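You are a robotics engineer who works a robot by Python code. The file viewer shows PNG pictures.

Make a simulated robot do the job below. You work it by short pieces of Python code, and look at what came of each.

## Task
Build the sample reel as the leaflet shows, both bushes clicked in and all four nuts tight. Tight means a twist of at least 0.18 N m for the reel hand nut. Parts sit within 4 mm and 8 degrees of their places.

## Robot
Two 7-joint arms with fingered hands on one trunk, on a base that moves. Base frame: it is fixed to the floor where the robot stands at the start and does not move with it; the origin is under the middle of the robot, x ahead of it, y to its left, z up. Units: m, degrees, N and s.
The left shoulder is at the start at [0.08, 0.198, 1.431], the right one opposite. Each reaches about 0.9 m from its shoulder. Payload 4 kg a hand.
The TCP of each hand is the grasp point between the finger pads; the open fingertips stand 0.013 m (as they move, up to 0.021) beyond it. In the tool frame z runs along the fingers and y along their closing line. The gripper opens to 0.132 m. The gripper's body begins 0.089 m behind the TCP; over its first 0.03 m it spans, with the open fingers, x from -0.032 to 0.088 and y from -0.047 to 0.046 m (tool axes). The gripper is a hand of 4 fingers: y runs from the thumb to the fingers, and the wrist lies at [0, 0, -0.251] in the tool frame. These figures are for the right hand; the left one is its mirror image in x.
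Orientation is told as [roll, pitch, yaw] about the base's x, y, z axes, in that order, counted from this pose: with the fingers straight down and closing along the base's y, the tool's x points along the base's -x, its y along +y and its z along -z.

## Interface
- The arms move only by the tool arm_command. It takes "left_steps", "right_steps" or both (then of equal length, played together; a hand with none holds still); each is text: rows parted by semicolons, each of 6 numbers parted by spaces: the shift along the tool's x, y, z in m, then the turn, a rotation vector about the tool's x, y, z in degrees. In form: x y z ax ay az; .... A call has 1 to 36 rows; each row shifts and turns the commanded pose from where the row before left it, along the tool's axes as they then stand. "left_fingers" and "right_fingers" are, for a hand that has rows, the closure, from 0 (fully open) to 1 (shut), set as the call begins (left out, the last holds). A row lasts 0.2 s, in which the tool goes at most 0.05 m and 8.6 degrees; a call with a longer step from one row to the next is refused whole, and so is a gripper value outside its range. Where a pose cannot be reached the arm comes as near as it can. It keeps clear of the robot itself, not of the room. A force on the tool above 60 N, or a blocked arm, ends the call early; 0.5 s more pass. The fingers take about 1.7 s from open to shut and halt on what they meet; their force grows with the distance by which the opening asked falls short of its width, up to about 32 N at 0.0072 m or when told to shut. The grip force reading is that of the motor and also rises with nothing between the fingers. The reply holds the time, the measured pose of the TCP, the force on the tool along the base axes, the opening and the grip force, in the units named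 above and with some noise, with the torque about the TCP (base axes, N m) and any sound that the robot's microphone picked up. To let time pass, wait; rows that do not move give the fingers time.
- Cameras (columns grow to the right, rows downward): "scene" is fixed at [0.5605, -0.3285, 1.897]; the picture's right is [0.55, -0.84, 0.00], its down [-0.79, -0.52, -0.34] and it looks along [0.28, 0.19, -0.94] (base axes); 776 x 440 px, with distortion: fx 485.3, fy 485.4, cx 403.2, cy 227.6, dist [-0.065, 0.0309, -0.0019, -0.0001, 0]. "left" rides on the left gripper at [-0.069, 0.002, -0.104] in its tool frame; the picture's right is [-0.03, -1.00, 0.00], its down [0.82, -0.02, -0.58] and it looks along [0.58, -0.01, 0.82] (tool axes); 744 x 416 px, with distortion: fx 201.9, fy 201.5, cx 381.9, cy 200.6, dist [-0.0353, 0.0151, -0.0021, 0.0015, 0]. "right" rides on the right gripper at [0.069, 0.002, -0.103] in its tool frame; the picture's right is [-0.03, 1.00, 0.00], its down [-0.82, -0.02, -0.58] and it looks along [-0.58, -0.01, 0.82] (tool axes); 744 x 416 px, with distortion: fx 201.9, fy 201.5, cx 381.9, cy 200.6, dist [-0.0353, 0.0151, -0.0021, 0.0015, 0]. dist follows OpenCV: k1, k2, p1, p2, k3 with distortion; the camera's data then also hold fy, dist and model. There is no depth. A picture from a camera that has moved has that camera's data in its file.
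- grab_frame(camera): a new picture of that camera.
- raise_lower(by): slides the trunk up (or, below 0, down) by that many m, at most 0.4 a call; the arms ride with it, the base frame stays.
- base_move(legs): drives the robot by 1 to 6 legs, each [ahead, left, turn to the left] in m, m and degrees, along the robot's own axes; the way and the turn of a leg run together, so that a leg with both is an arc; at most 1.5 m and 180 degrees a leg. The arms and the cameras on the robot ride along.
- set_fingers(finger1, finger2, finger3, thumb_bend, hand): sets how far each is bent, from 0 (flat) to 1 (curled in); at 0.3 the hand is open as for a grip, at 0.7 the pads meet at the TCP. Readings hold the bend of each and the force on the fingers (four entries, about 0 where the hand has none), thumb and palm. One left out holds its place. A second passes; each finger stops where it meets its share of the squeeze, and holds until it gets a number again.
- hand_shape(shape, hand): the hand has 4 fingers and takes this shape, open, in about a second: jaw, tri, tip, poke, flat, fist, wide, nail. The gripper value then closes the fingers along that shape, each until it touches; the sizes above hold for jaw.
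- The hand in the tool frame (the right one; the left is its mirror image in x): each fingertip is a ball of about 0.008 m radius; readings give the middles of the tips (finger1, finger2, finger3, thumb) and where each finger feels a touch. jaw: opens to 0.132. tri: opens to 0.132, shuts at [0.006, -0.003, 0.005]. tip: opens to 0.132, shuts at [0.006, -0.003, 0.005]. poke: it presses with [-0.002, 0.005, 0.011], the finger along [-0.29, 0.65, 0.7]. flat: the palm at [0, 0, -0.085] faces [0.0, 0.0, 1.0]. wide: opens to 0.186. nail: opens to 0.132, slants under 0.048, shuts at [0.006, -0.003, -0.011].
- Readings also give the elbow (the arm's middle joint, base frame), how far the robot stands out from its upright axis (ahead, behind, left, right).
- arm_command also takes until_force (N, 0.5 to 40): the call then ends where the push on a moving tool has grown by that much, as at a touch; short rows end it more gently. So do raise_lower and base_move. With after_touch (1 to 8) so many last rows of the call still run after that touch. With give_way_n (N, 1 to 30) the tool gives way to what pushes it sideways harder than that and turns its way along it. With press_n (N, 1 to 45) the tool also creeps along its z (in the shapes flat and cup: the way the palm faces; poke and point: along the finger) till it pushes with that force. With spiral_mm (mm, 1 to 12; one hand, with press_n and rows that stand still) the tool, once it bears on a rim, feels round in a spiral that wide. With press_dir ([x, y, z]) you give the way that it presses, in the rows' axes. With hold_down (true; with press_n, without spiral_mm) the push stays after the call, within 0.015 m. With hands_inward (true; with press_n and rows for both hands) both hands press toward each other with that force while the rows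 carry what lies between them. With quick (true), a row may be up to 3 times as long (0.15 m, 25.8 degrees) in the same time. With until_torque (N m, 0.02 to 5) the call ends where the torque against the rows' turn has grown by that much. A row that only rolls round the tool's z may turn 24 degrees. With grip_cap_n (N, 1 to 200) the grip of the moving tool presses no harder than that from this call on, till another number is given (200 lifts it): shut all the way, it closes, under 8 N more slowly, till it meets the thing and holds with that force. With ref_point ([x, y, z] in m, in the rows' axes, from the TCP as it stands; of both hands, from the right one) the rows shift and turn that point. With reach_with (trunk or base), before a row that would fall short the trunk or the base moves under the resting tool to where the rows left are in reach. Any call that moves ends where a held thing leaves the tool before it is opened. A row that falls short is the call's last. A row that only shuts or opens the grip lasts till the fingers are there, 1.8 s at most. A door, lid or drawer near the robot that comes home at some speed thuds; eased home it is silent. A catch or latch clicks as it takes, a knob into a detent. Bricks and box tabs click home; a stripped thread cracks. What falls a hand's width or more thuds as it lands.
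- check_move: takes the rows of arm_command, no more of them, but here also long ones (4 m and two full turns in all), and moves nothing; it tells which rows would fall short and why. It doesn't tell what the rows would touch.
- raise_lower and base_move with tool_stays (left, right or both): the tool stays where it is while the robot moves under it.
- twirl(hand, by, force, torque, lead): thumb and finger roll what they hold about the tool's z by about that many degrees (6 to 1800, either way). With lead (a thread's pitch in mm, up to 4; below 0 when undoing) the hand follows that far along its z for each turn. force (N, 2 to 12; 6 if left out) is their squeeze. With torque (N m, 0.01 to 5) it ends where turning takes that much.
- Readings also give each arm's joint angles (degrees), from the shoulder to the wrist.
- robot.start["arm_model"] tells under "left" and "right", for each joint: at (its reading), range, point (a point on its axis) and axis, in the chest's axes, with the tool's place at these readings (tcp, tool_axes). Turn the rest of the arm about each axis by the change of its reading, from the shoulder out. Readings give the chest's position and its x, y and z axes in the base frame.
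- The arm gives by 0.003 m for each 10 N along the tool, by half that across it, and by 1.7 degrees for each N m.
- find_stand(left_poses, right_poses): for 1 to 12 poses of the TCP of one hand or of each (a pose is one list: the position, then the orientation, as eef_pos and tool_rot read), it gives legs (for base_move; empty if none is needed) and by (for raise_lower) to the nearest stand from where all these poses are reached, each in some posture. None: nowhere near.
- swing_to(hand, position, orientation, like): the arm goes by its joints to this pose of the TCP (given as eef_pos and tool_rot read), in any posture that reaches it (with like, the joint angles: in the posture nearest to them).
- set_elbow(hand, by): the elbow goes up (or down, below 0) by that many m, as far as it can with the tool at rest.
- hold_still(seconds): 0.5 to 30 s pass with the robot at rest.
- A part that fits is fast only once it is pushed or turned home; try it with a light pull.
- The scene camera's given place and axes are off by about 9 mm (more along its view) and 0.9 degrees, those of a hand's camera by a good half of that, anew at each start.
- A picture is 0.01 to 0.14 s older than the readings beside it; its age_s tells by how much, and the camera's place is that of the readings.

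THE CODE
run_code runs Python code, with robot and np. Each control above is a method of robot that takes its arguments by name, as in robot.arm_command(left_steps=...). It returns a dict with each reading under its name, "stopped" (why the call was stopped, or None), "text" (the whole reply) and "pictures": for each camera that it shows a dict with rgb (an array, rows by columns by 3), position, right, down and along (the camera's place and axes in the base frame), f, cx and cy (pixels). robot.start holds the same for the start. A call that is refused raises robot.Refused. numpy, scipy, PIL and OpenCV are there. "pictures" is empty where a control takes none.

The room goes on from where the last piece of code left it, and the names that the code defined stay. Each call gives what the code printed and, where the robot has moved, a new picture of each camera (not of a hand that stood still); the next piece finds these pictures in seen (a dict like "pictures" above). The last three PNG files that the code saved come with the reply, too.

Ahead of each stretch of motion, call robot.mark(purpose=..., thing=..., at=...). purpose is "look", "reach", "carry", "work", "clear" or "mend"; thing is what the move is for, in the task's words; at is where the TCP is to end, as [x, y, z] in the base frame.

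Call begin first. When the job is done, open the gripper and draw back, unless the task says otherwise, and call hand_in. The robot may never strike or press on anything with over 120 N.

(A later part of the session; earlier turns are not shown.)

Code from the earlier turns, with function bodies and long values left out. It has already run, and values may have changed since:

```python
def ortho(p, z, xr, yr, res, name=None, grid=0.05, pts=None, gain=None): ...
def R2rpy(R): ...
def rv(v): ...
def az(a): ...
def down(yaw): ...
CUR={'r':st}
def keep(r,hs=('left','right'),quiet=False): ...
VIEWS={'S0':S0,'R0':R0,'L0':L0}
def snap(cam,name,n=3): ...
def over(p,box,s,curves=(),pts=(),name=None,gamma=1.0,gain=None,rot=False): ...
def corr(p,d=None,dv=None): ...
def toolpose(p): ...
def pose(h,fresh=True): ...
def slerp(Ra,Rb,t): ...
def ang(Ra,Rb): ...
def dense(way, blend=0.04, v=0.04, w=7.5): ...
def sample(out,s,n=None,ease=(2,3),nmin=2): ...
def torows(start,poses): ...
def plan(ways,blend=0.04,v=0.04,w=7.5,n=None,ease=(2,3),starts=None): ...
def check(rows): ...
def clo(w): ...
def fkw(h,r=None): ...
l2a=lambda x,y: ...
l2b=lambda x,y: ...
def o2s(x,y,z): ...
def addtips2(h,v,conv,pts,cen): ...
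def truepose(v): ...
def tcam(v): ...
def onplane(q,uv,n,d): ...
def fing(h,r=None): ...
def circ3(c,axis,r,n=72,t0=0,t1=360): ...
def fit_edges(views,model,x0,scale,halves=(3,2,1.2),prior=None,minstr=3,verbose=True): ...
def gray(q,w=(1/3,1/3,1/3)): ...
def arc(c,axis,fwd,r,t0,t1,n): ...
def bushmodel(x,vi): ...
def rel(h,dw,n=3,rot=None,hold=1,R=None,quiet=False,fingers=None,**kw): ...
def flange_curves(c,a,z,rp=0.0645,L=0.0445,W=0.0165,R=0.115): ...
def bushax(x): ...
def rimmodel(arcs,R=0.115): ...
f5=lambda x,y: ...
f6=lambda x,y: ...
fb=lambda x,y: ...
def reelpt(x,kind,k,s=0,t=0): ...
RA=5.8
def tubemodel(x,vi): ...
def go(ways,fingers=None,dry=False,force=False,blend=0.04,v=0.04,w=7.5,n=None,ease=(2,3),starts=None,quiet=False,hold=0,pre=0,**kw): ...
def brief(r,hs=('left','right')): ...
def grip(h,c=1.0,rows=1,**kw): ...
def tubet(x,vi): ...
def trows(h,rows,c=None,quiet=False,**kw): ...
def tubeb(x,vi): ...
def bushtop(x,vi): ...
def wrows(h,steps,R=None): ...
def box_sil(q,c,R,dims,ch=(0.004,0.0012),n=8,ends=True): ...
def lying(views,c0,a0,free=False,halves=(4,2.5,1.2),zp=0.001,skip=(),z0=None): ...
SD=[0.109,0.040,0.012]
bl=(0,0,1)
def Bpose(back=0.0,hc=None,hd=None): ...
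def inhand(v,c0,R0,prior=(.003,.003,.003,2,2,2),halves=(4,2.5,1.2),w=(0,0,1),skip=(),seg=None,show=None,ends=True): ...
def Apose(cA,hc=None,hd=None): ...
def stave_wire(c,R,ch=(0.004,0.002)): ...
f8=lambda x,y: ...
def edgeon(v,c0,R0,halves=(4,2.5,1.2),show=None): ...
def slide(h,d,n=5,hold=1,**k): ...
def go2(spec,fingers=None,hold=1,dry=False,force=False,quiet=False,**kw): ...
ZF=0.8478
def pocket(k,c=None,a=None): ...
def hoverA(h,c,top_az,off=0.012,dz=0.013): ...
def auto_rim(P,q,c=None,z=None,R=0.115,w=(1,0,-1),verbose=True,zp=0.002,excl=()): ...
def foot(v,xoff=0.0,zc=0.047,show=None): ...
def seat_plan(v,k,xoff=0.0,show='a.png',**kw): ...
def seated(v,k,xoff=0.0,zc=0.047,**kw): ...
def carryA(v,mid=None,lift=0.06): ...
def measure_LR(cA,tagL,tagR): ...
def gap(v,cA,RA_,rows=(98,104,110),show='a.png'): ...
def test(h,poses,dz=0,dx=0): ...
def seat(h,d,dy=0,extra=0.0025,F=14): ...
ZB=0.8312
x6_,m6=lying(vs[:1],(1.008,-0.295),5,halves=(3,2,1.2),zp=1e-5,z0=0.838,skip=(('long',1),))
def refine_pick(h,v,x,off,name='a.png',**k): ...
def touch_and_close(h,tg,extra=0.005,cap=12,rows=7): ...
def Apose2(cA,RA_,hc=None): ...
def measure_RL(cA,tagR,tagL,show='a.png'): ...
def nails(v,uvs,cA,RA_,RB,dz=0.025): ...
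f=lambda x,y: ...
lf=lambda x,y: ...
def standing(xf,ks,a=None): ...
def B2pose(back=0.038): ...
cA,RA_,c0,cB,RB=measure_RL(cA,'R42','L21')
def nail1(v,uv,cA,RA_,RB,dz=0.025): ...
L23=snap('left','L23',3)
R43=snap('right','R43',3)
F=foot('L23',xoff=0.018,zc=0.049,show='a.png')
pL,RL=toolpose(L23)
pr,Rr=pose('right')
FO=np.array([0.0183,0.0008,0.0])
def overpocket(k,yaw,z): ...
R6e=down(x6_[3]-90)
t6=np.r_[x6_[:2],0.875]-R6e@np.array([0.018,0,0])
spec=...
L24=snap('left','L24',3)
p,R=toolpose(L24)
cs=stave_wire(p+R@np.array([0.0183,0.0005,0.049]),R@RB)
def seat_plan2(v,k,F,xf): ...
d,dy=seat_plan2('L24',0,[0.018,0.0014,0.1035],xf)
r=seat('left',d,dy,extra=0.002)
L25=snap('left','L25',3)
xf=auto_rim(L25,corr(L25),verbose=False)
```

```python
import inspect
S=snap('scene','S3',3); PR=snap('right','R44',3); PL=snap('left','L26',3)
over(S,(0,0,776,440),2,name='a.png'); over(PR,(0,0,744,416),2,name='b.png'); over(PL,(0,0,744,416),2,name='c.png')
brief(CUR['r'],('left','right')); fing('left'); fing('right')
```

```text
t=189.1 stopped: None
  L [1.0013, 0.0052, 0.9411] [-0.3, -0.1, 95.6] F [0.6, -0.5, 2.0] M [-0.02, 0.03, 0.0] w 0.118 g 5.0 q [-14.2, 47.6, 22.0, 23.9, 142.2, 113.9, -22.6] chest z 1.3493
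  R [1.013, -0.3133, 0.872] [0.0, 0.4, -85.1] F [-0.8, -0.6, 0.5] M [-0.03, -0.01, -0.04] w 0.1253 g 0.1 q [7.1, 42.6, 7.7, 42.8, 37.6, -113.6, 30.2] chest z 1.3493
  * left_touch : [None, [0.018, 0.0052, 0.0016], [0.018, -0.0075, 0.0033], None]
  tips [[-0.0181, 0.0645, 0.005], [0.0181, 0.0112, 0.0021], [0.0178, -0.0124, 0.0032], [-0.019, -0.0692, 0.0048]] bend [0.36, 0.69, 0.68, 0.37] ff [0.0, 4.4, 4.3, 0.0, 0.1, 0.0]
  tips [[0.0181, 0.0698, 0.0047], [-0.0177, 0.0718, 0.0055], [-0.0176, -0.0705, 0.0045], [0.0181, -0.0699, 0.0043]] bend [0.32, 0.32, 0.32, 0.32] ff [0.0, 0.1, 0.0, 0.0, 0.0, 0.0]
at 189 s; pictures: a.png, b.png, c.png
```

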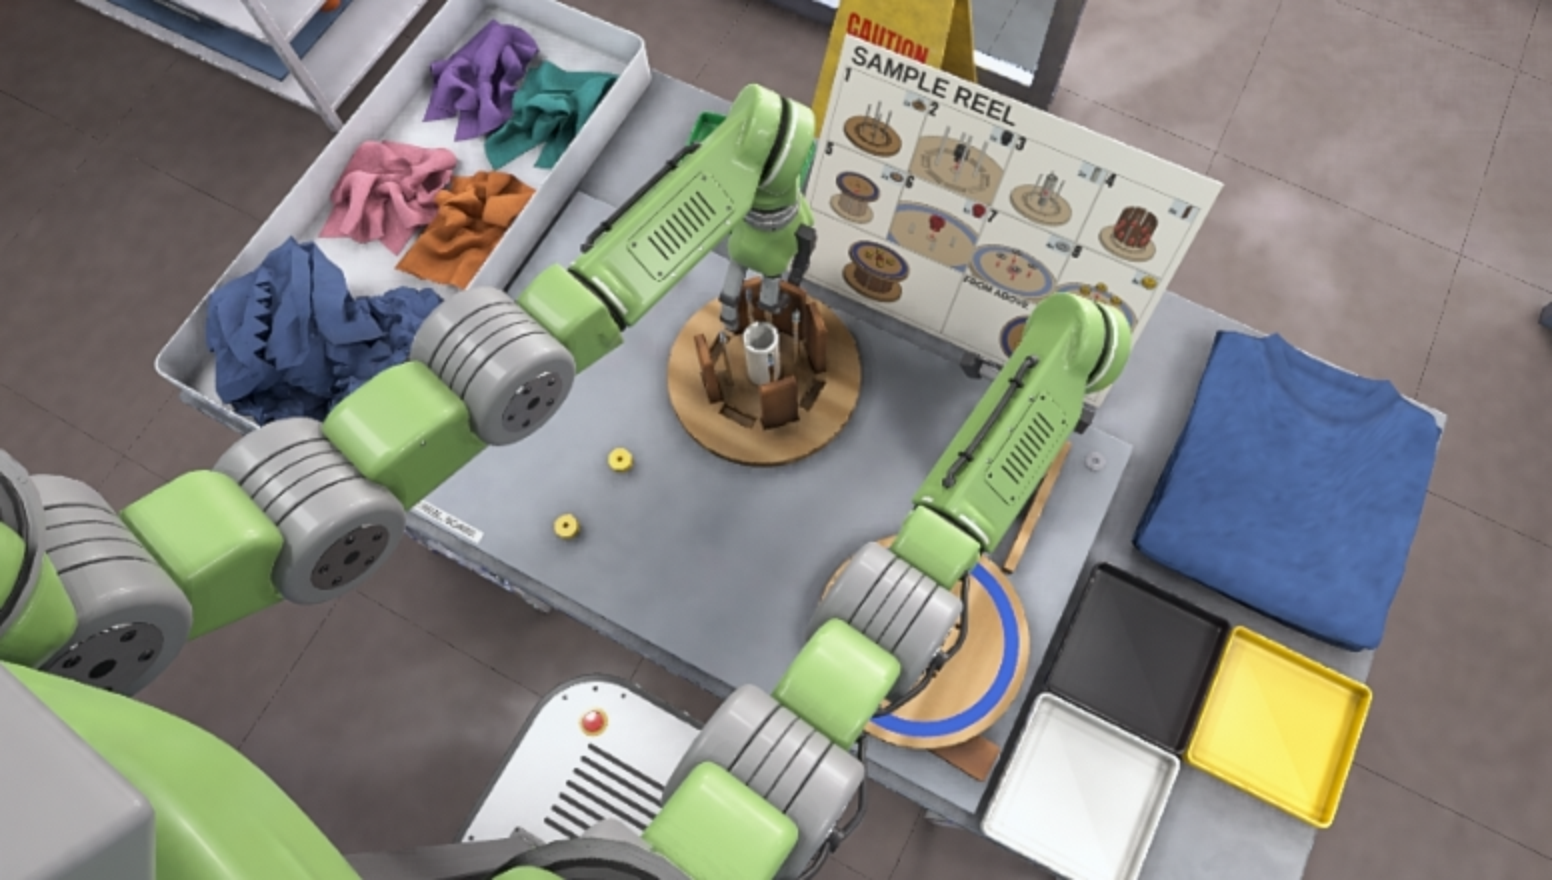

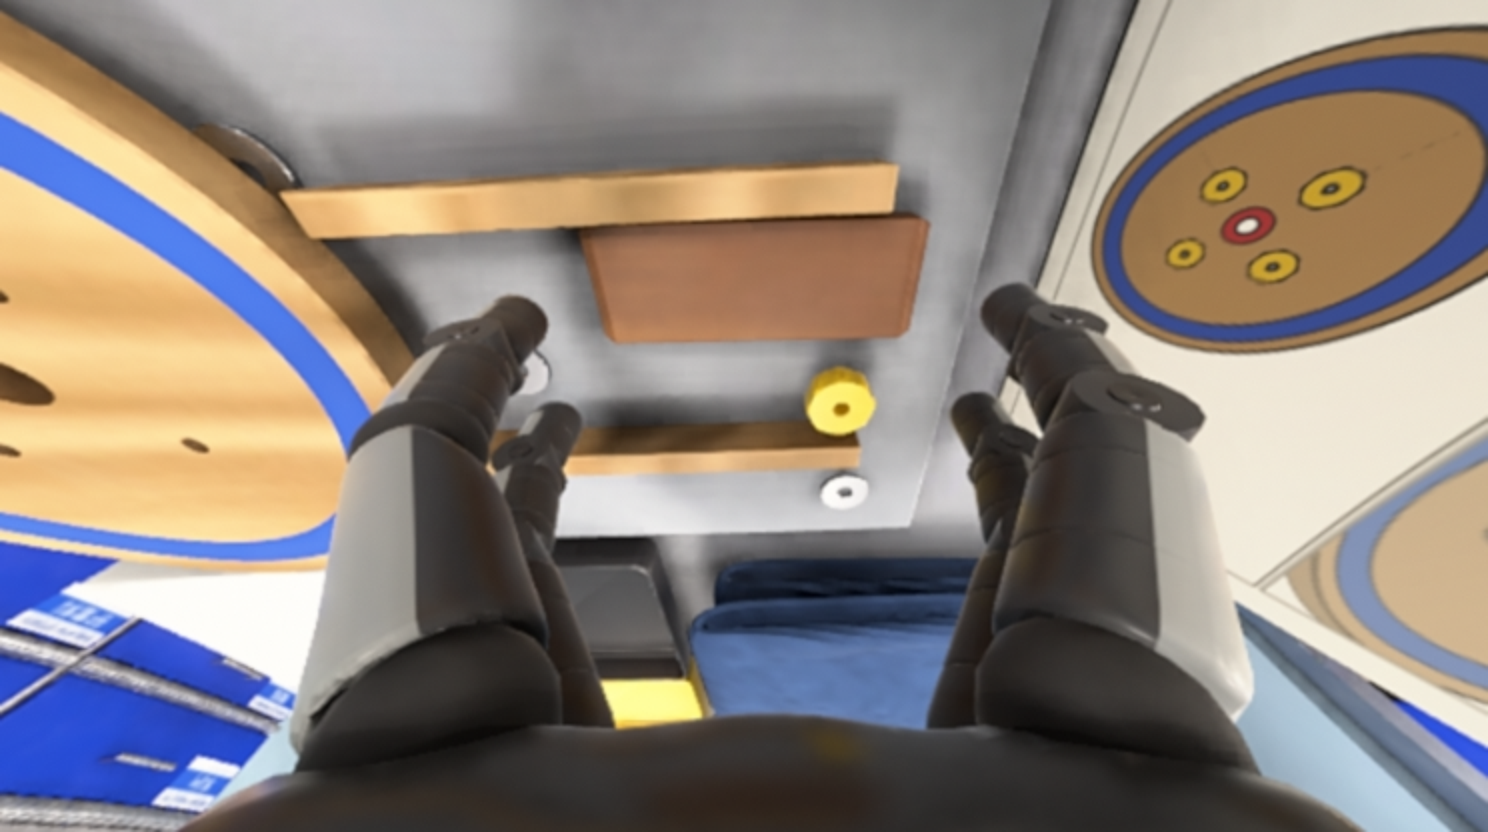

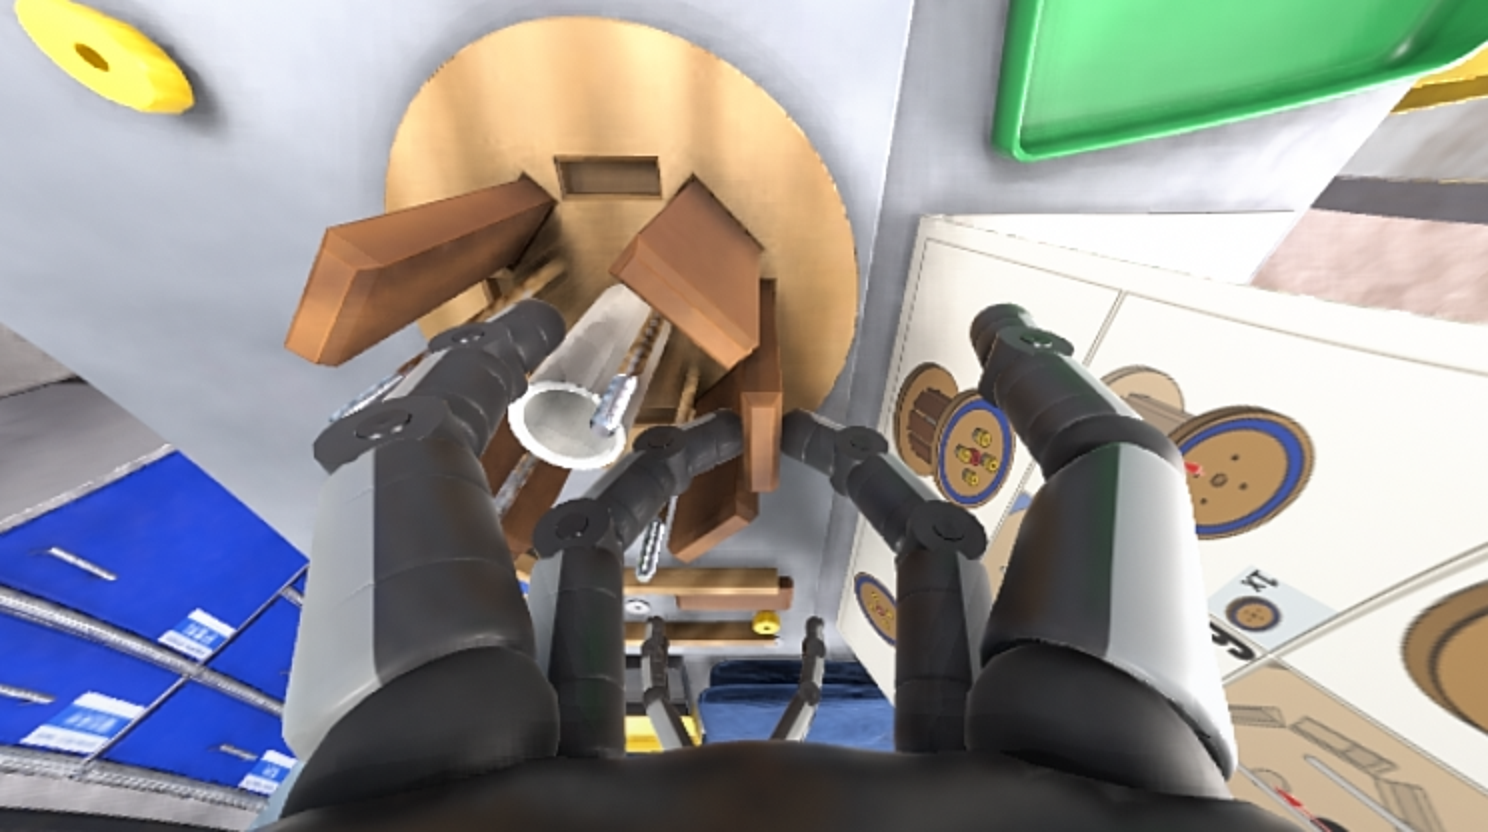

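```python
P=VIEWS['R44']; p,R=toolpose(P); print(p,R2rpy(R))
q=corr(P)
print([k for k,c in box_sil(q,x6_[:3],rv([0,0,x6_[3]]),SD)])
ortho(q,ZB+0.012,(0.85,1.12),(-0.43,-0.20),0.0003,name='a.png',grid=0.02,pts=[c for c in stave_wire(x6_[:3],rv([0,0,x6_[3]]))]+[p+R@np.array([sx*0.018,sy*0.07,0]) for sx in(1,-1) for sy in(1,-1)])
```

```text
[ 1.0115 -0.3141  0.8741] [  0.0152   0.1161 -85.0975]
[('long', 1, -1), ('long', -1, 1), ('end', 1, 1), ('end', -1, 1)]
at 189 s; pictures: a.png
```

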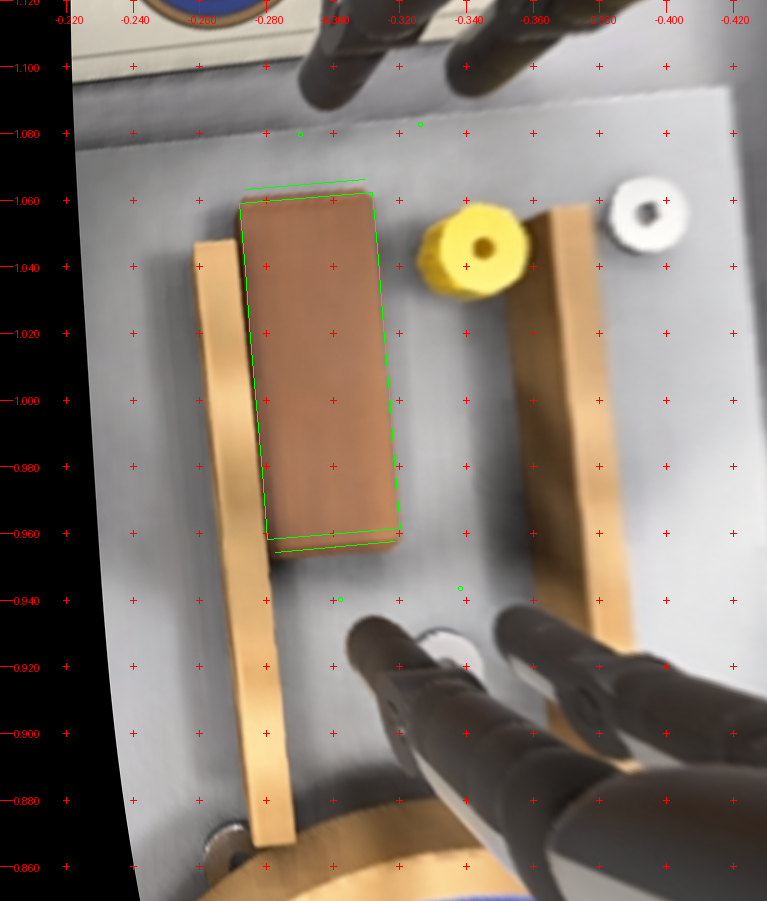

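```python
P=VIEWS['R44']; q=corr(P)
xx,m=lying([(q,gray(P,bl))],[1.0075,-0.296],4.8,halves=(3,2,1.2),zp=0.002,skip=[('long',1,-1),('long',1,1)])
over(q,(270,80,490,200),5,[c for c,s in m(xx,0)],name='a.png')
p,R=toolpose(P); d=np.r_[xx[:2],0]-(p+R@np.array([0.018,0,0])); print(d[:2])
robot.mark(purpose='clear',thing='stave',at=list(map(float,B2pose()[0])))
r=keep(robot.set_fingers(hand='left',finger2=0.62,finger3=0.62),hs=('left',)); fing('left')
pl,Rl=pose('left'); pr,Rr=pose('right')
print(pl,pr,B2pose()[0])
```

```text
fit [ 1.008  -0.2952  0.8393  4.5322  0.109   0.04    0.012 ] n 39 med px 0.06
[-0.002  0.001]
t=190.3 stopped: None
  L [1.0017, 0.0039, 0.9403] [-0.3, -0.2, 95.6] F [0.5, 0.7, 0.3] M [0.03, 0.0, 0.02] w 0.118 g 0.1 q [-14.2, 47.6, 22.0, 23.9, 142.2, 113.8, -22.5] chest z 1.3493
  * left_mean force : [0.14, 0.01, 0.37]
  tips [[-0.0181, 0.0645, 0.005], [0.0182, 0.0202, 0.0042], [0.0179, -0.0209, 0.0038], [-0.019, -0.0692, 0.0048]] bend [0.36, 0.63, 0.63, 0.37] ff [0.1, 0.0, 0.0, 0.0, 0.0, 0.0]
[1.001  0.0049 0.9387] [ 1.0118 -0.3142  0.8739] [0.7831 0.0062 1.0375]
at 190 s; pictures: scene, a.png
```

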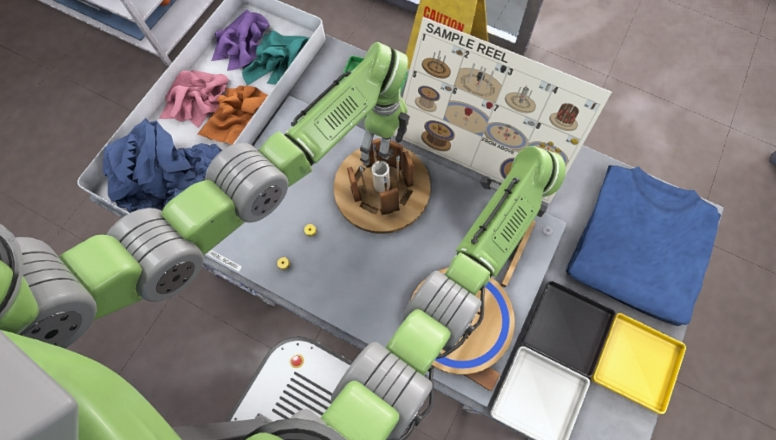

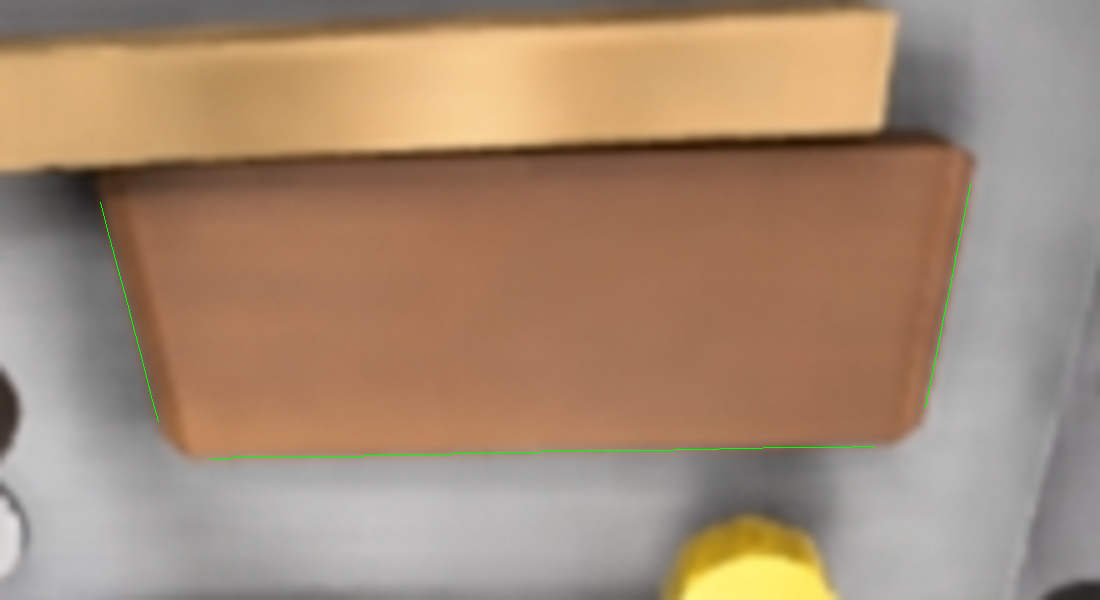

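```python
robot.mark(purpose='reach',thing='stave',at=[1.009,-0.313,0.847])
pb,Rb=B2pose()
r=go2({'left':dict(way=[(pl+[0,0,0.085],Rl),(pb,Rb)],blend=0.03),
       'right':dict(way=[(pr+[d[0],d[1],-0.018],down(-85.4))],n=6,delay=6)})
PR=snap('right','R45',2); q=corr(PR)
xx,m=lying([(q,gray(PR,bl))],xx[:2],xx[3],halves=(3,2,1.2),zp=0.002,skip=[('long',1,-1),('long',1,1)])
p,R=toolpose(PR); print(p, np.r_[xx[:3]]-(p+R@np.array([0.018,0,0])))
over(q,(230,60,530,260),4,[c for c,s in m(xx,0)],name='a.png')
```

```text
t=193.4 stopped: None
  L [0.7833, 0.0049, 1.0391] [0.4, 0.4, 159.8] F [-0.1, 0.0, -0.4] M [0.03, -0.01, -0.01] w 0.118 g 0.1 q [-18.9, -24.7, 96.6, 46.0, 108.5, 161.5, 12.0] chest z 1.3503
  R [1.009, -0.3127, 0.8549] [-0.1, 0.4, -85.6] F [-0.1, -0.1, 0.5] M [-0.03, -0.01, 0.0] w 0.1253 g 0.0 q [7.0, 44.5, 3.1, 42.6, 35.7, -109.7, 28.8] chest z 1.3503
    left rows 14 at [0.782  0.0054 1.0386] miss mm [-1.1 -0.7  1.1] deg [-0.54 -0.   -0.15]
    right rows 14 at [ 1.0085 -0.3125  0.8563] miss mm [-1.3  0.7  0.5] deg [ 0.14  0.11 -0.22]
fit [ 1.008  -0.2948  0.8392  4.576   0.109   0.04    0.012 ] n 38 med px 0.17
[ 1.0085 -0.3125  0.8563] [ 0.0009 -0.0003 -0.0171]
at 193 s; pictures: scene, right, left, a.png
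```

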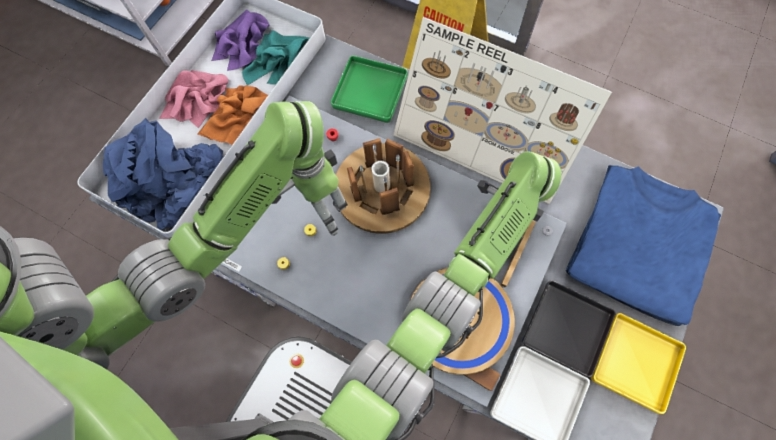

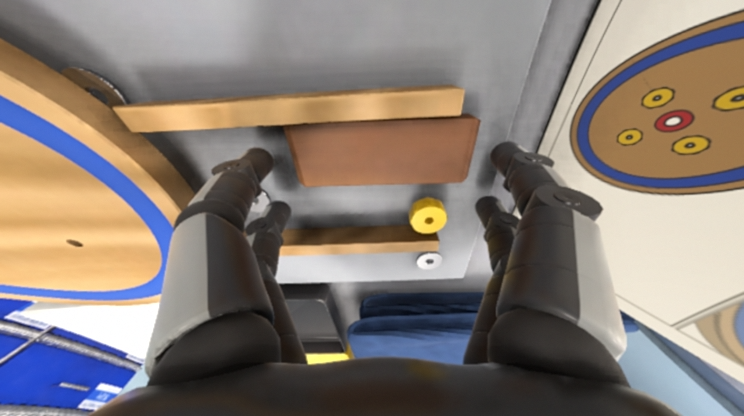

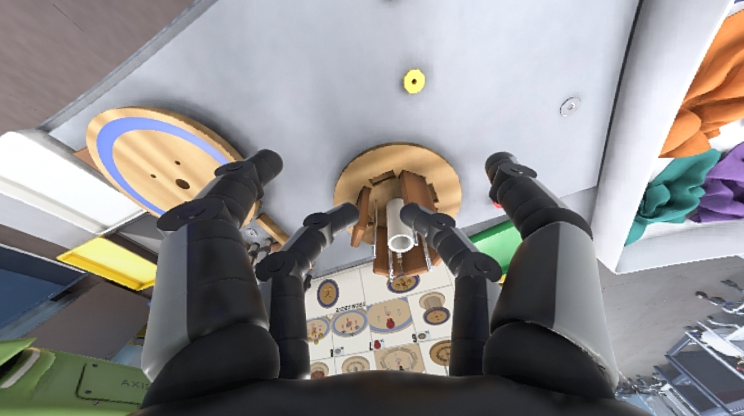

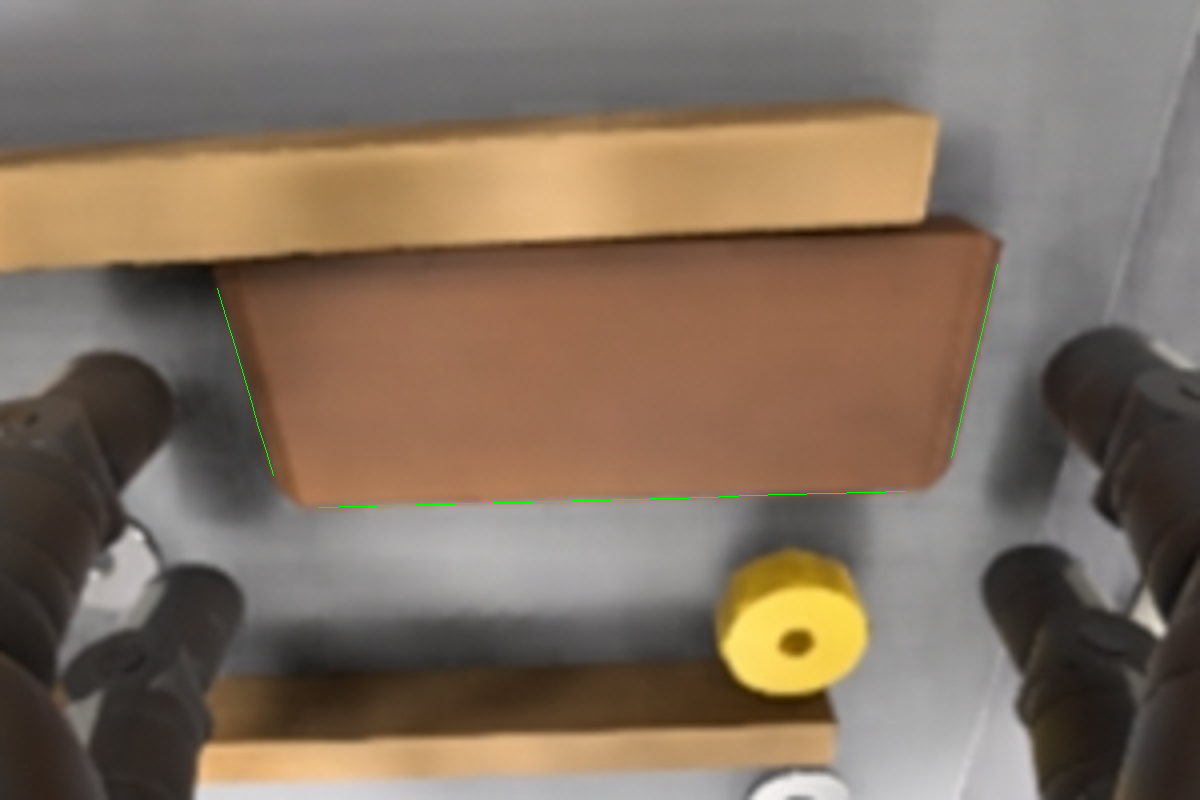

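```python
p0,R=pose('right')
r=trows('right',wrows('right',[[0.0004,0,-0.003]]*2+[[0,0,-0.003]]*3),until_force=2.5); print(pose('right')[0]-p0)
r=keep(robot.set_fingers(hand='right',finger1=0.46,thumb_bend=0.46),hs=('right',)); fing('right')
PR=snap('right','R46',2); over(corr(PR),(230,60,530,260),4,name='a.png')
```

```text
t=195.1 stopped: stopped in row 5 (right hand): the force on the tool changed by as much as was asked; the commanded pose now lies on the row's line, as far along as the tool got
  R [1.0116, -0.3118, 0.8437] [0.0, 0.4, -85.6] F [-0.4, 0.2, 1.0] M [0.03, -0.04, 0.0] w 0.1252 g 0.0 q [7.0, 46.5, 1.0, 39.8, 33.7, -105.6, 26.8] chest z 1.3503
  * right_touch : [[0.0178, 0.0694, 0.0136], [-0.018, 0.0708, 0.0128], [-0.0181, -0.0705, 0.0131], None]
  * stopped in row 5 (right hand) : the force on the tool changed by as much as was asked; the commanded pose now lies on the row's line, as far along as the tool got
[ 0.0029 -0.0009 -0.0103]
t=196.3 stopped: None
  R [1.0127, -0.3135, 0.847] [0.4, 0.4, -85.7] F [1.2, -0.8, 1.9] M [0.07, -0.23, -0.01] w 0.1151 g 1.6 q [7.1, 46.0, 1.3, 40.5, 33.9, -105.8, 26.9] chest z 1.3503
  * right_mean force : [0.74, -0.1, 2.35]
  * right_touch : [[0.0173, 0.0694, 0.0147], None, None, None]
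  tips [[0.0181, 0.0651, 0.0073], [-0.0177, 0.0718, 0.0055], [-0.0177, -0.0718, 0.005], [0.0177, -0.0662, 0.0048]] bend [0.35, 0.32, 0.32, 0.34] ff [3.0, 0.0, 0.1, 0.0, 0.0, 0.1]
at 196 s; pictures: scene, right, a.png
```

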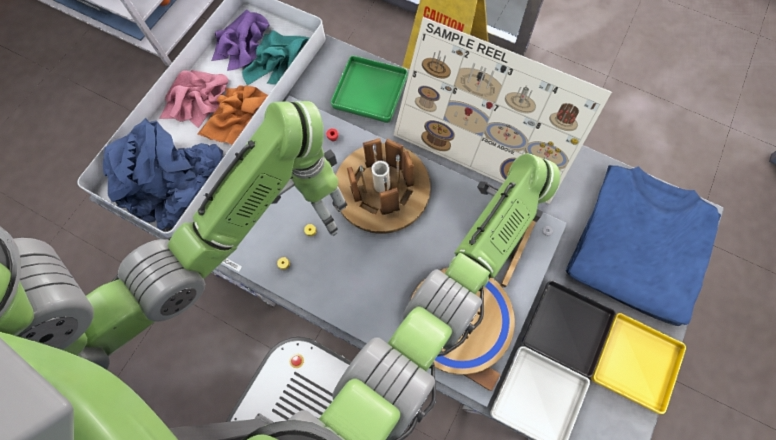

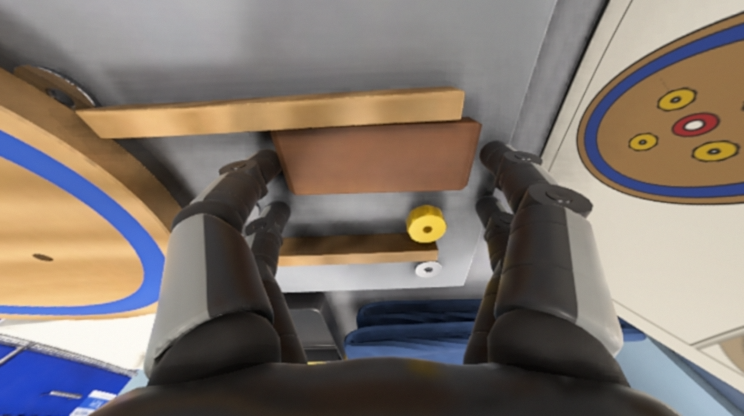

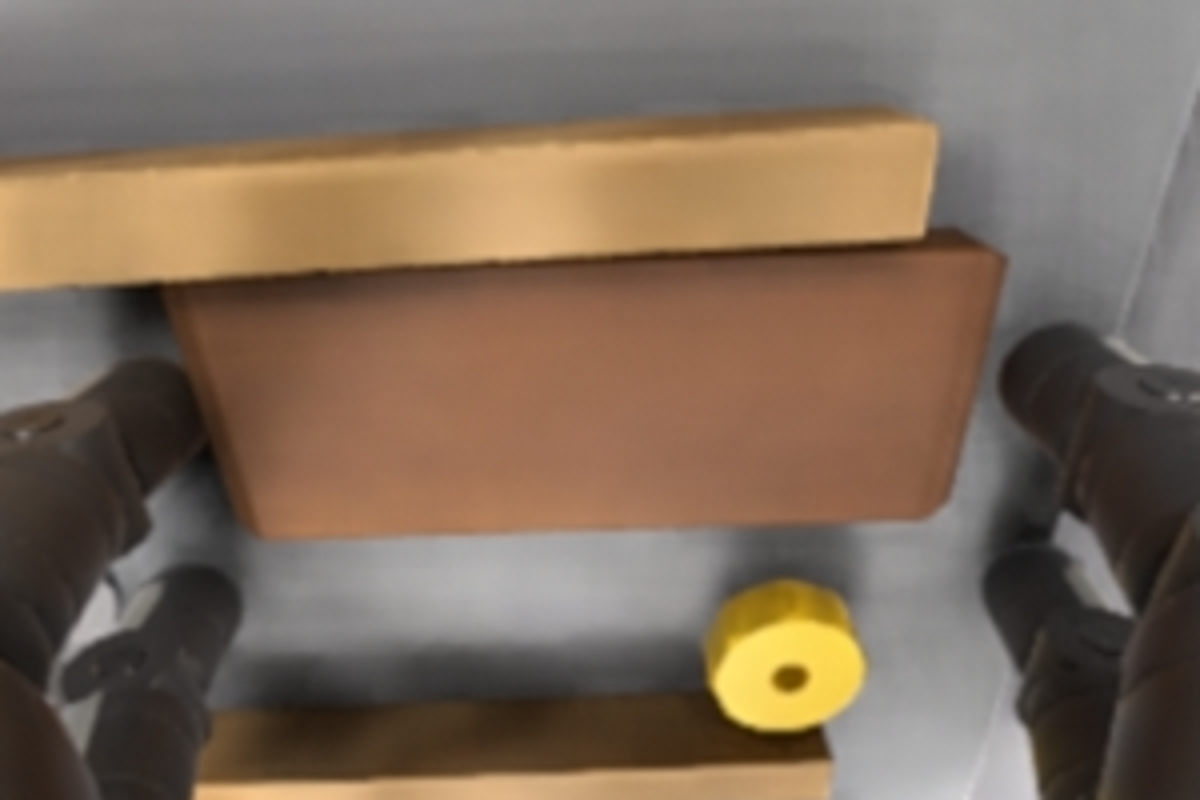

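```python
r=rel('right',[-0.003,0,0.0018],n=1,hold=1)
r=keep(robot.set_fingers(hand='right',finger1=0.46,thumb_bend=0.46),hs=('right',)); fing('right')
PR=snap('right','R46',2); over(corr(PR),(230,60,530,260),4,name='a.png')
```

```text
t=197.1 stopped: None
  R [1.0076, -0.3128, 0.8463] [0.1, 0.5, -85.6] F [-0.5, 0.0, 1.9] M [0.01, -0.11, -0.04] w 0.108 g 2.7 q [7.1, 44.2, 2.5, 42.2, 34.7, -107.7, 27.8] chest z 1.3503
  * right_touch : [[0.0168, 0.0622, 0.011], None, None, [0.018, -0.052, 0.0058]]
t=198.0 stopped: None
  R [1.0077, -0.3126, 0.8463] [-0.1, 0.3, -85.5] F [0.3, 0.3, 1.2] M [0.0, 0.04, -0.01] w 0.1078 g 2.3 q [7.0, 44.5, 2.3, 41.8, 34.7, -107.7, 27.8] chest z 1.3503
  * right_mean force : [-0.04, -0.4, 0.74]
  * right_touch : [[0.0185, 0.0589, 0.0056], None, None, [0.0175, -0.0544, 0.0098]]
  tips [[0.0178, 0.0651, 0.007], [-0.0177, 0.0718, 0.0055], [-0.0177, -0.0718, 0.005], [0.0183, -0.058, 0.0074]] bend [0.35, 0.32, 0.32, 0.36] ff [2.2, 0.0, 0.0, 0.0, 2.7, 0.0]
at 198 s; pictures: scene, right, a.png
```

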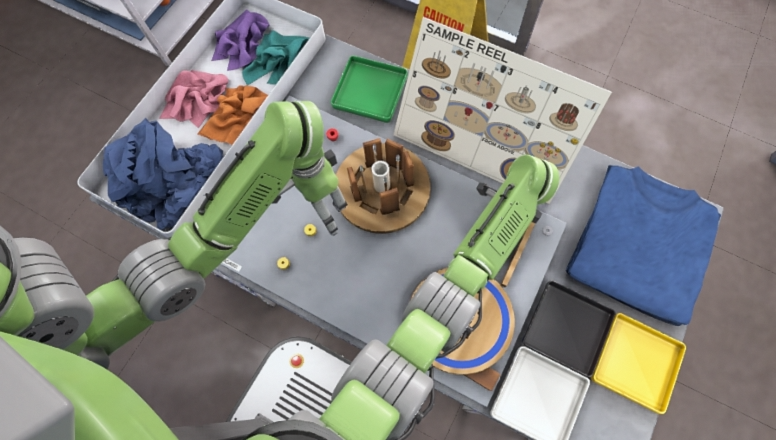

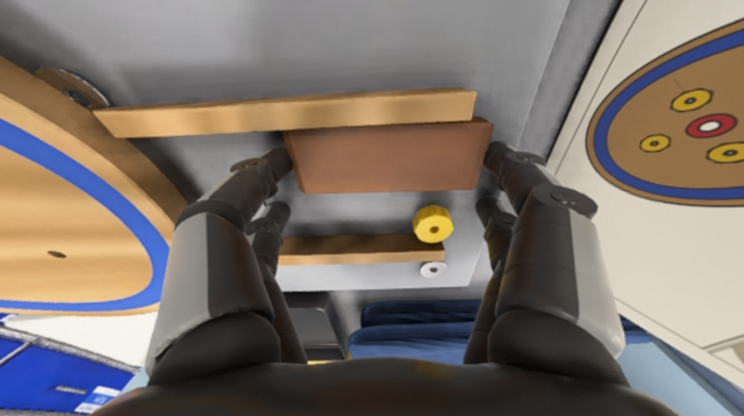

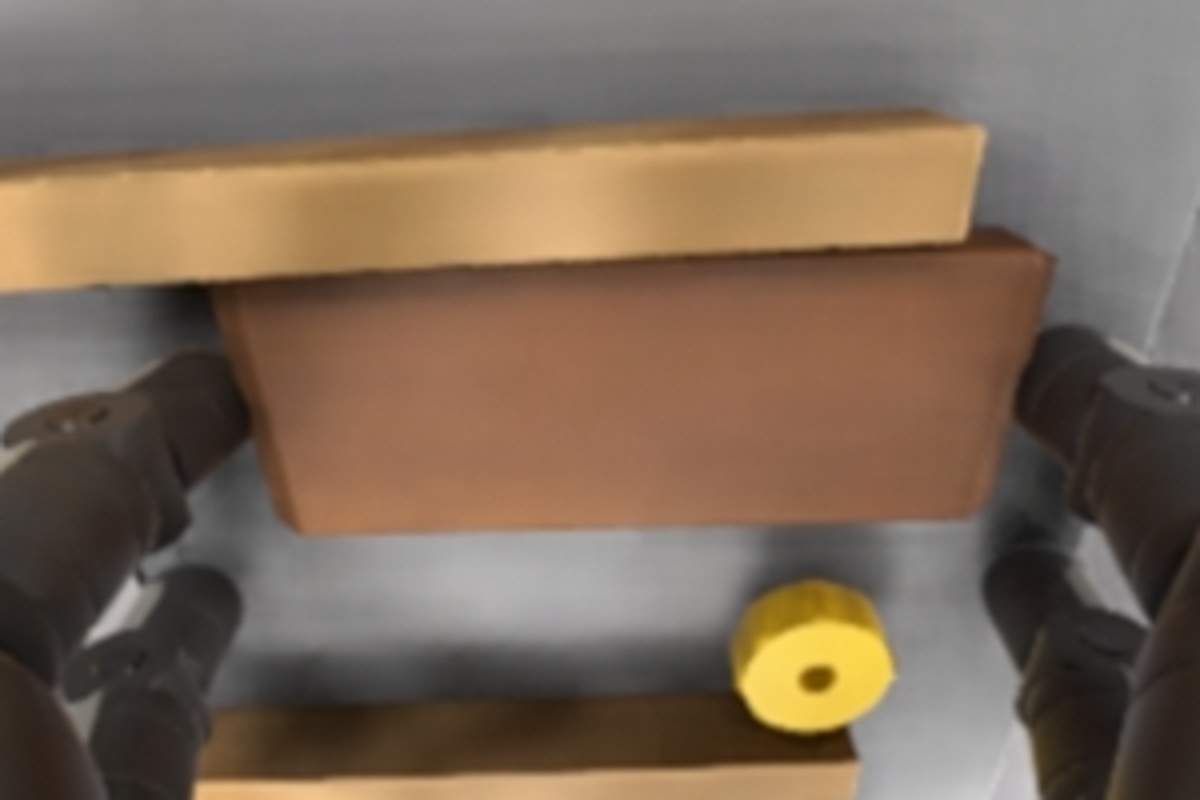

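```python
robot.mark(purpose='carry',thing='stave',at=[0.972,-0.216,0.848])
r=trows('right',wrows('right',[[0,-0.0005,0.002],[0,-0.0005,0.004],[0,0,0.005],[0,0,0.004]])); fing('right')
PR=snap('right','R47',2); over(corr(PR),(230,60,530,260),4,name='a.png')
```

```text
t=199.3 stopped: None
  R [1.0074, -0.3134, 0.8611] [-0.1, 0.3, -85.5] F [0.5, -0.8, -0.7] M [0.01, 0.03, 0.0] w 0.1078 g 1.9 q [7.2, 43.2, 4.6, 43.6, 36.6, -111.6, 29.6] chest z 1.3503
  * right_touch : [[0.0181, 0.059, 0.0061], None, None, [0.0181, -0.0515, 0.0076]]
  tips [[0.0178, 0.0651, 0.007], [-0.0177, 0.0718, 0.0055], [-0.0177, -0.0718, 0.005], [0.0183, -0.058, 0.0074]] bend [0.35, 0.32, 0.32, 0.36] ff [2.0, 0.0, 0.1, 0.0, 2.0, 0.0]
at 199 s; pictures: scene, right, a.png
```

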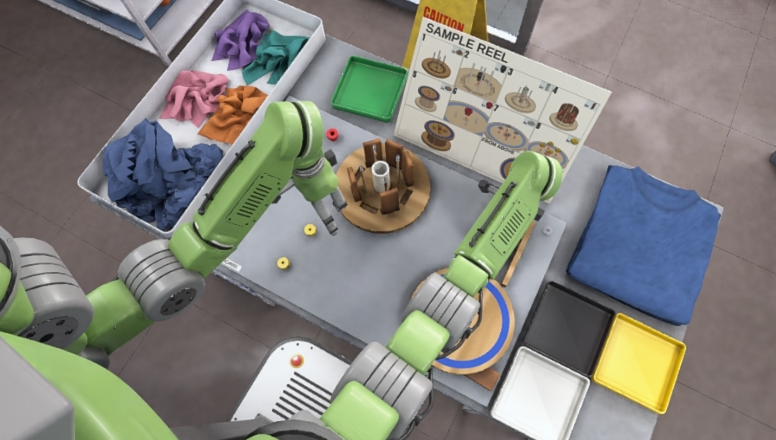

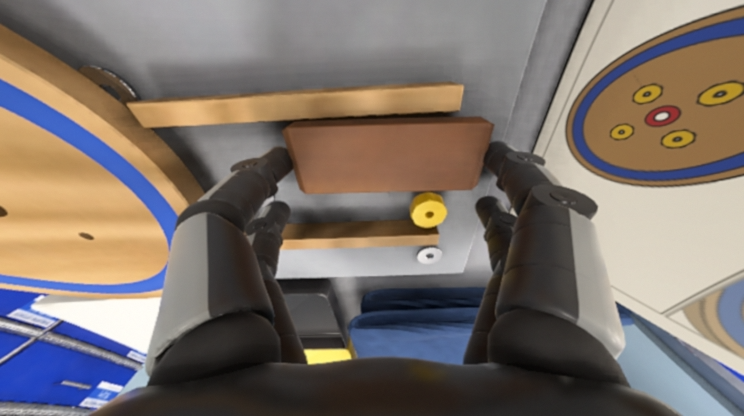

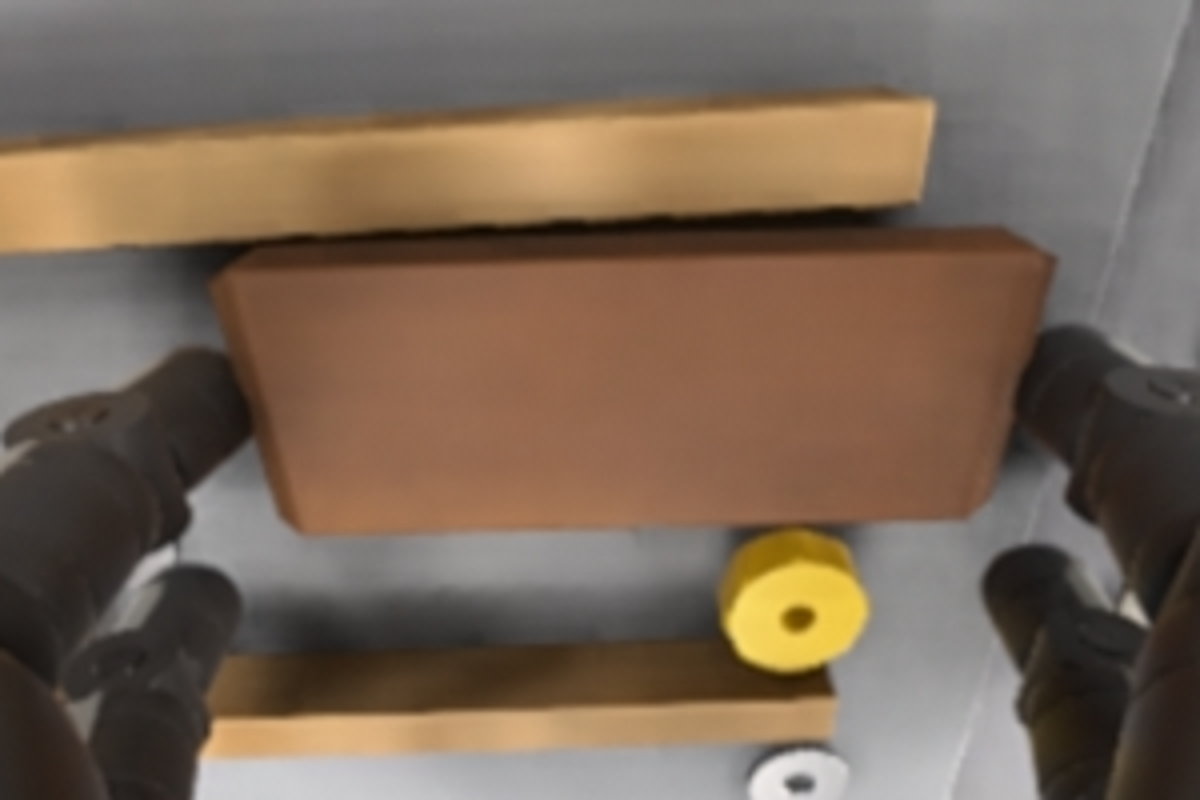

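```python
p0,R=pose('right'); print(p0)
tg=np.array([0.972,-0.216,0.0])
print(test('right',[(tg+[0,0,0.89],R),(np.array([0.965,-0.199,0.875]),down(-175.5)),(np.array([0.965,-0.199,0.846]),down(-175.5))]))
r=go2({'right':dict(way=[(np.r_[p0[:2],0.895],R),(tg+[0,0,0.895],R),(tg+[0,0,0.8535],R)],blend=0.018,v=0.022)},hold=0)
fing('right')
r=trows('right',wrows('right',[[0,0,-0.003]]*3),until_force=2.0); print(pose('right')[0]); fing('right')
PR=snap('right','R48',2); over(corr(PR),(230,60,530,260),4,name='a.png')
```

```text
[ 1.0074 -0.3146  0.8623]
every row is in reach
t=202.7 stopped: None
  R [0.9745, -0.2151, 0.8515] [-0.1, 0.3, -85.5] F [-0.2, -0.6, -0.2] M [-0.02, -0.01, 0.03] w 0.1078 g 2.2 q [-3.1, 32.1, 12.4, 50.5, 39.3, -116.6, 42.6] chest z 1.3503
  * right_touch : [[0.0186, 0.0594, 0.0058], None, None, [0.0179, -0.0504, 0.0066]]
    right rows 11 at [ 0.9726 -0.2163  0.8528] miss mm [ 0.6 -0.3 -0.7] deg [ 0.18  0.11 -0.03]
  tips [[0.0178, 0.0651, 0.007], [-0.0177, 0.0718, 0.0055], [-0.0177, -0.0718, 0.005], [0.0183, -0.058, 0.0074]] bend [0.35, 0.32, 0.32, 0.36] ff [2.0, 0.0, 0.1, 0.1, 2.1, 0.1]
t=204.0 stopped: stopped in row 3 (right hand): the force on the tool changed by as much as was asked; the commanded pose now lies on the row's line, as far along as the tool got
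  R [0.9745, -0.2162, 0.8459] [-0.1, 0.3, -85.5] F [-0.7, 0.3, 0.6] M [-0.01, -0.03, -0.01] w 0.1078 g 2.3 q [-3.1, 32.5, 11.7, 49.9, 38.6, -115.3, 41.9] chest z 1.3502
  * right_touch : [[0.0181, 0.0599, 0.006], None, None, [0.0183, -0.0526, 0.0081]]
  * stopped in row 3 (right hand) : the force on the tool changed by as much as was asked; the commanded pose now lies on the row's line, as far along as the tool got
[ 0.9718 -0.216   0.849 ]
  tips [[0.0178, 0.0651, 0.007], [-0.0177, 0.0718, 0.0055], [-0.0177, -0.0718, 0.005], [0.0183, -0.058, 0.0074]] bend [0.35, 0.32, 0.32, 0.36] ff [2.0, 0.1, 0.0, 0.0, 2.2, 0.0]
at 204 s; pictures: scene, right, a.png
```

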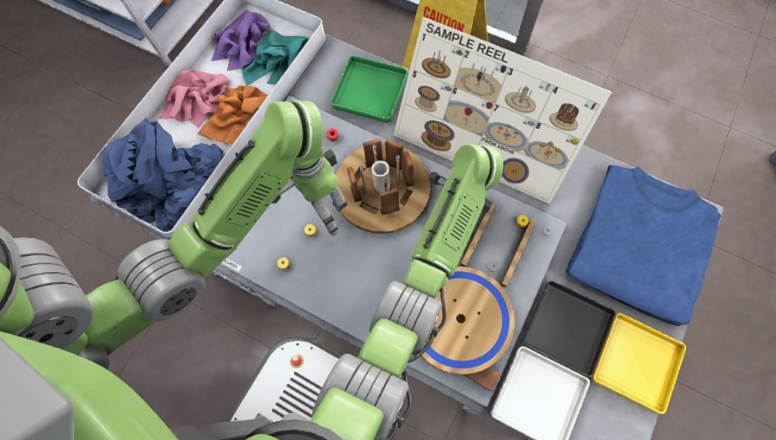

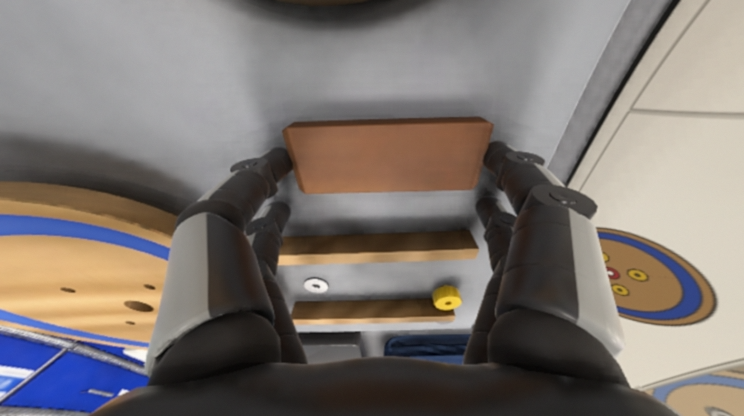

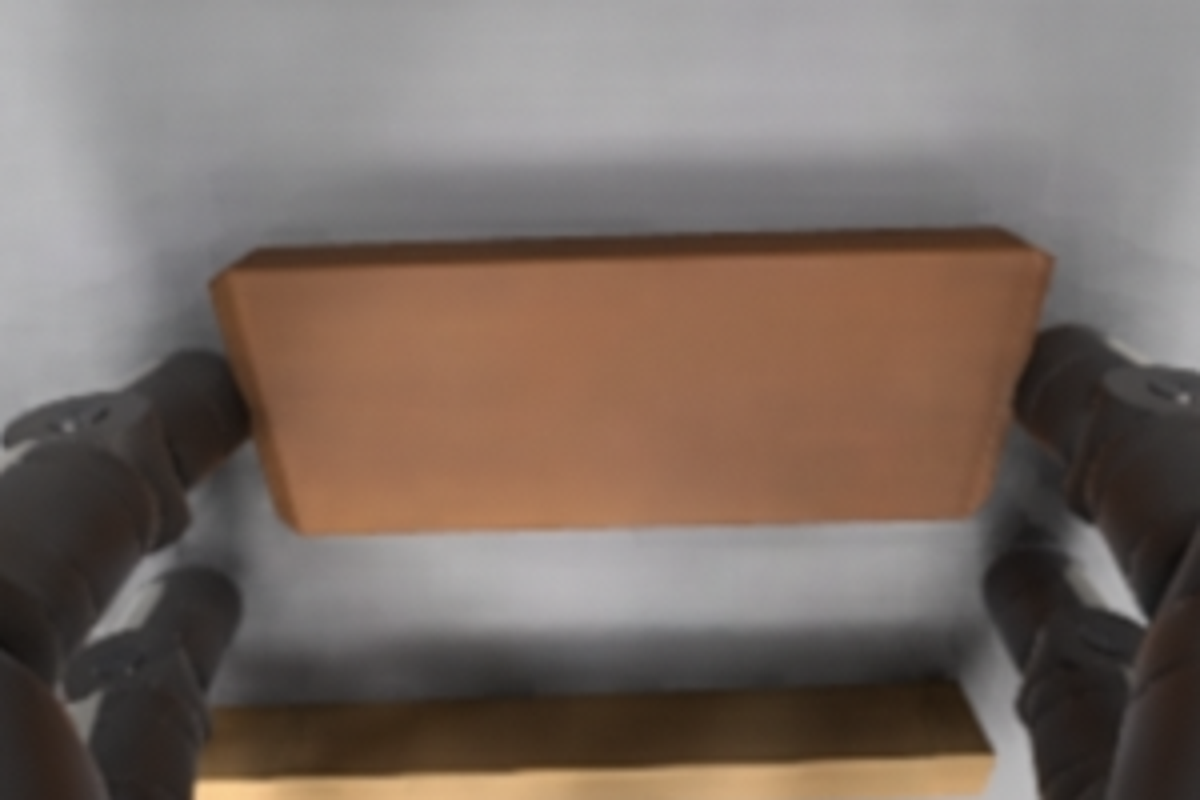

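```python
P=VIEWS['R48']; q=corr(P); p,R=toolpose(P)
x6,m=lying([(q,gray(P,bl))],(p+R@np.array([0.018,0.0035,0]))[:2],4.6,halves=(3,2,1.2),zp=0.002)
ph,Rh=hoverA('right',x6,x6[3],off=0.010); print(ph,R2rpy(Rh))
robot.mark(purpose='reach',thing='stave',at=list(map(float,ph-[0,0,0.011])))
r=keep(robot.set_fingers(hand='right',finger1=0.31,thumb_bend=0.31),hs=('right',),quiet=True)
p0,R=pose('right')
r=trows('right',wrows('right',[[0,0,0.012],[0,0,0.018]]),quiet=True)
p1,R1=pose('right')
r=go2({'right':dict(way=[(0.5*(p1+ph)*[1,1,0]+[0,0,0.884],down(-130)),(ph+[0,0,0.012],down(-170)),(ph,Rh)],blend=0.01)},fingers={'right':clo(0.053)})
snap('right','R49',2); tg=refine_pick('right','R49',x6,0.010)
```

```text
fit [ 0.9741 -0.1982  0.8405  4.5675  0.109   0.04    0.012 ] n 54 med px 0.09
[ 0.9641 -0.199   0.8572] [   0.        0.     -175.4325]
t=209.6 stopped: None
  R [0.9653, -0.1959, 0.8536] [-0.1, -0.1, -175.1] F [-0.3, -0.6, 0.2] M [0.04, 0.0, 0.0] w 0.0533 g 0.1 q [-5.3, 26.6, 23.9, 43.7, 38.5, -115.6, 133.8] chest z 1.3494
    right rows 16 at [ 0.9639 -0.1968  0.8561] miss mm [-0.2  2.1 -1.1] deg [0.16 0.13 0.28]
fit [ 0.9766 -0.1978  0.8399  4.4373  0.109   0.04    0.012 ] n 55 med px 0.19
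pick shift [ 0.0027 -0.0017 -0.0068]
at 210 s; pictures: scene, right, a.png
```

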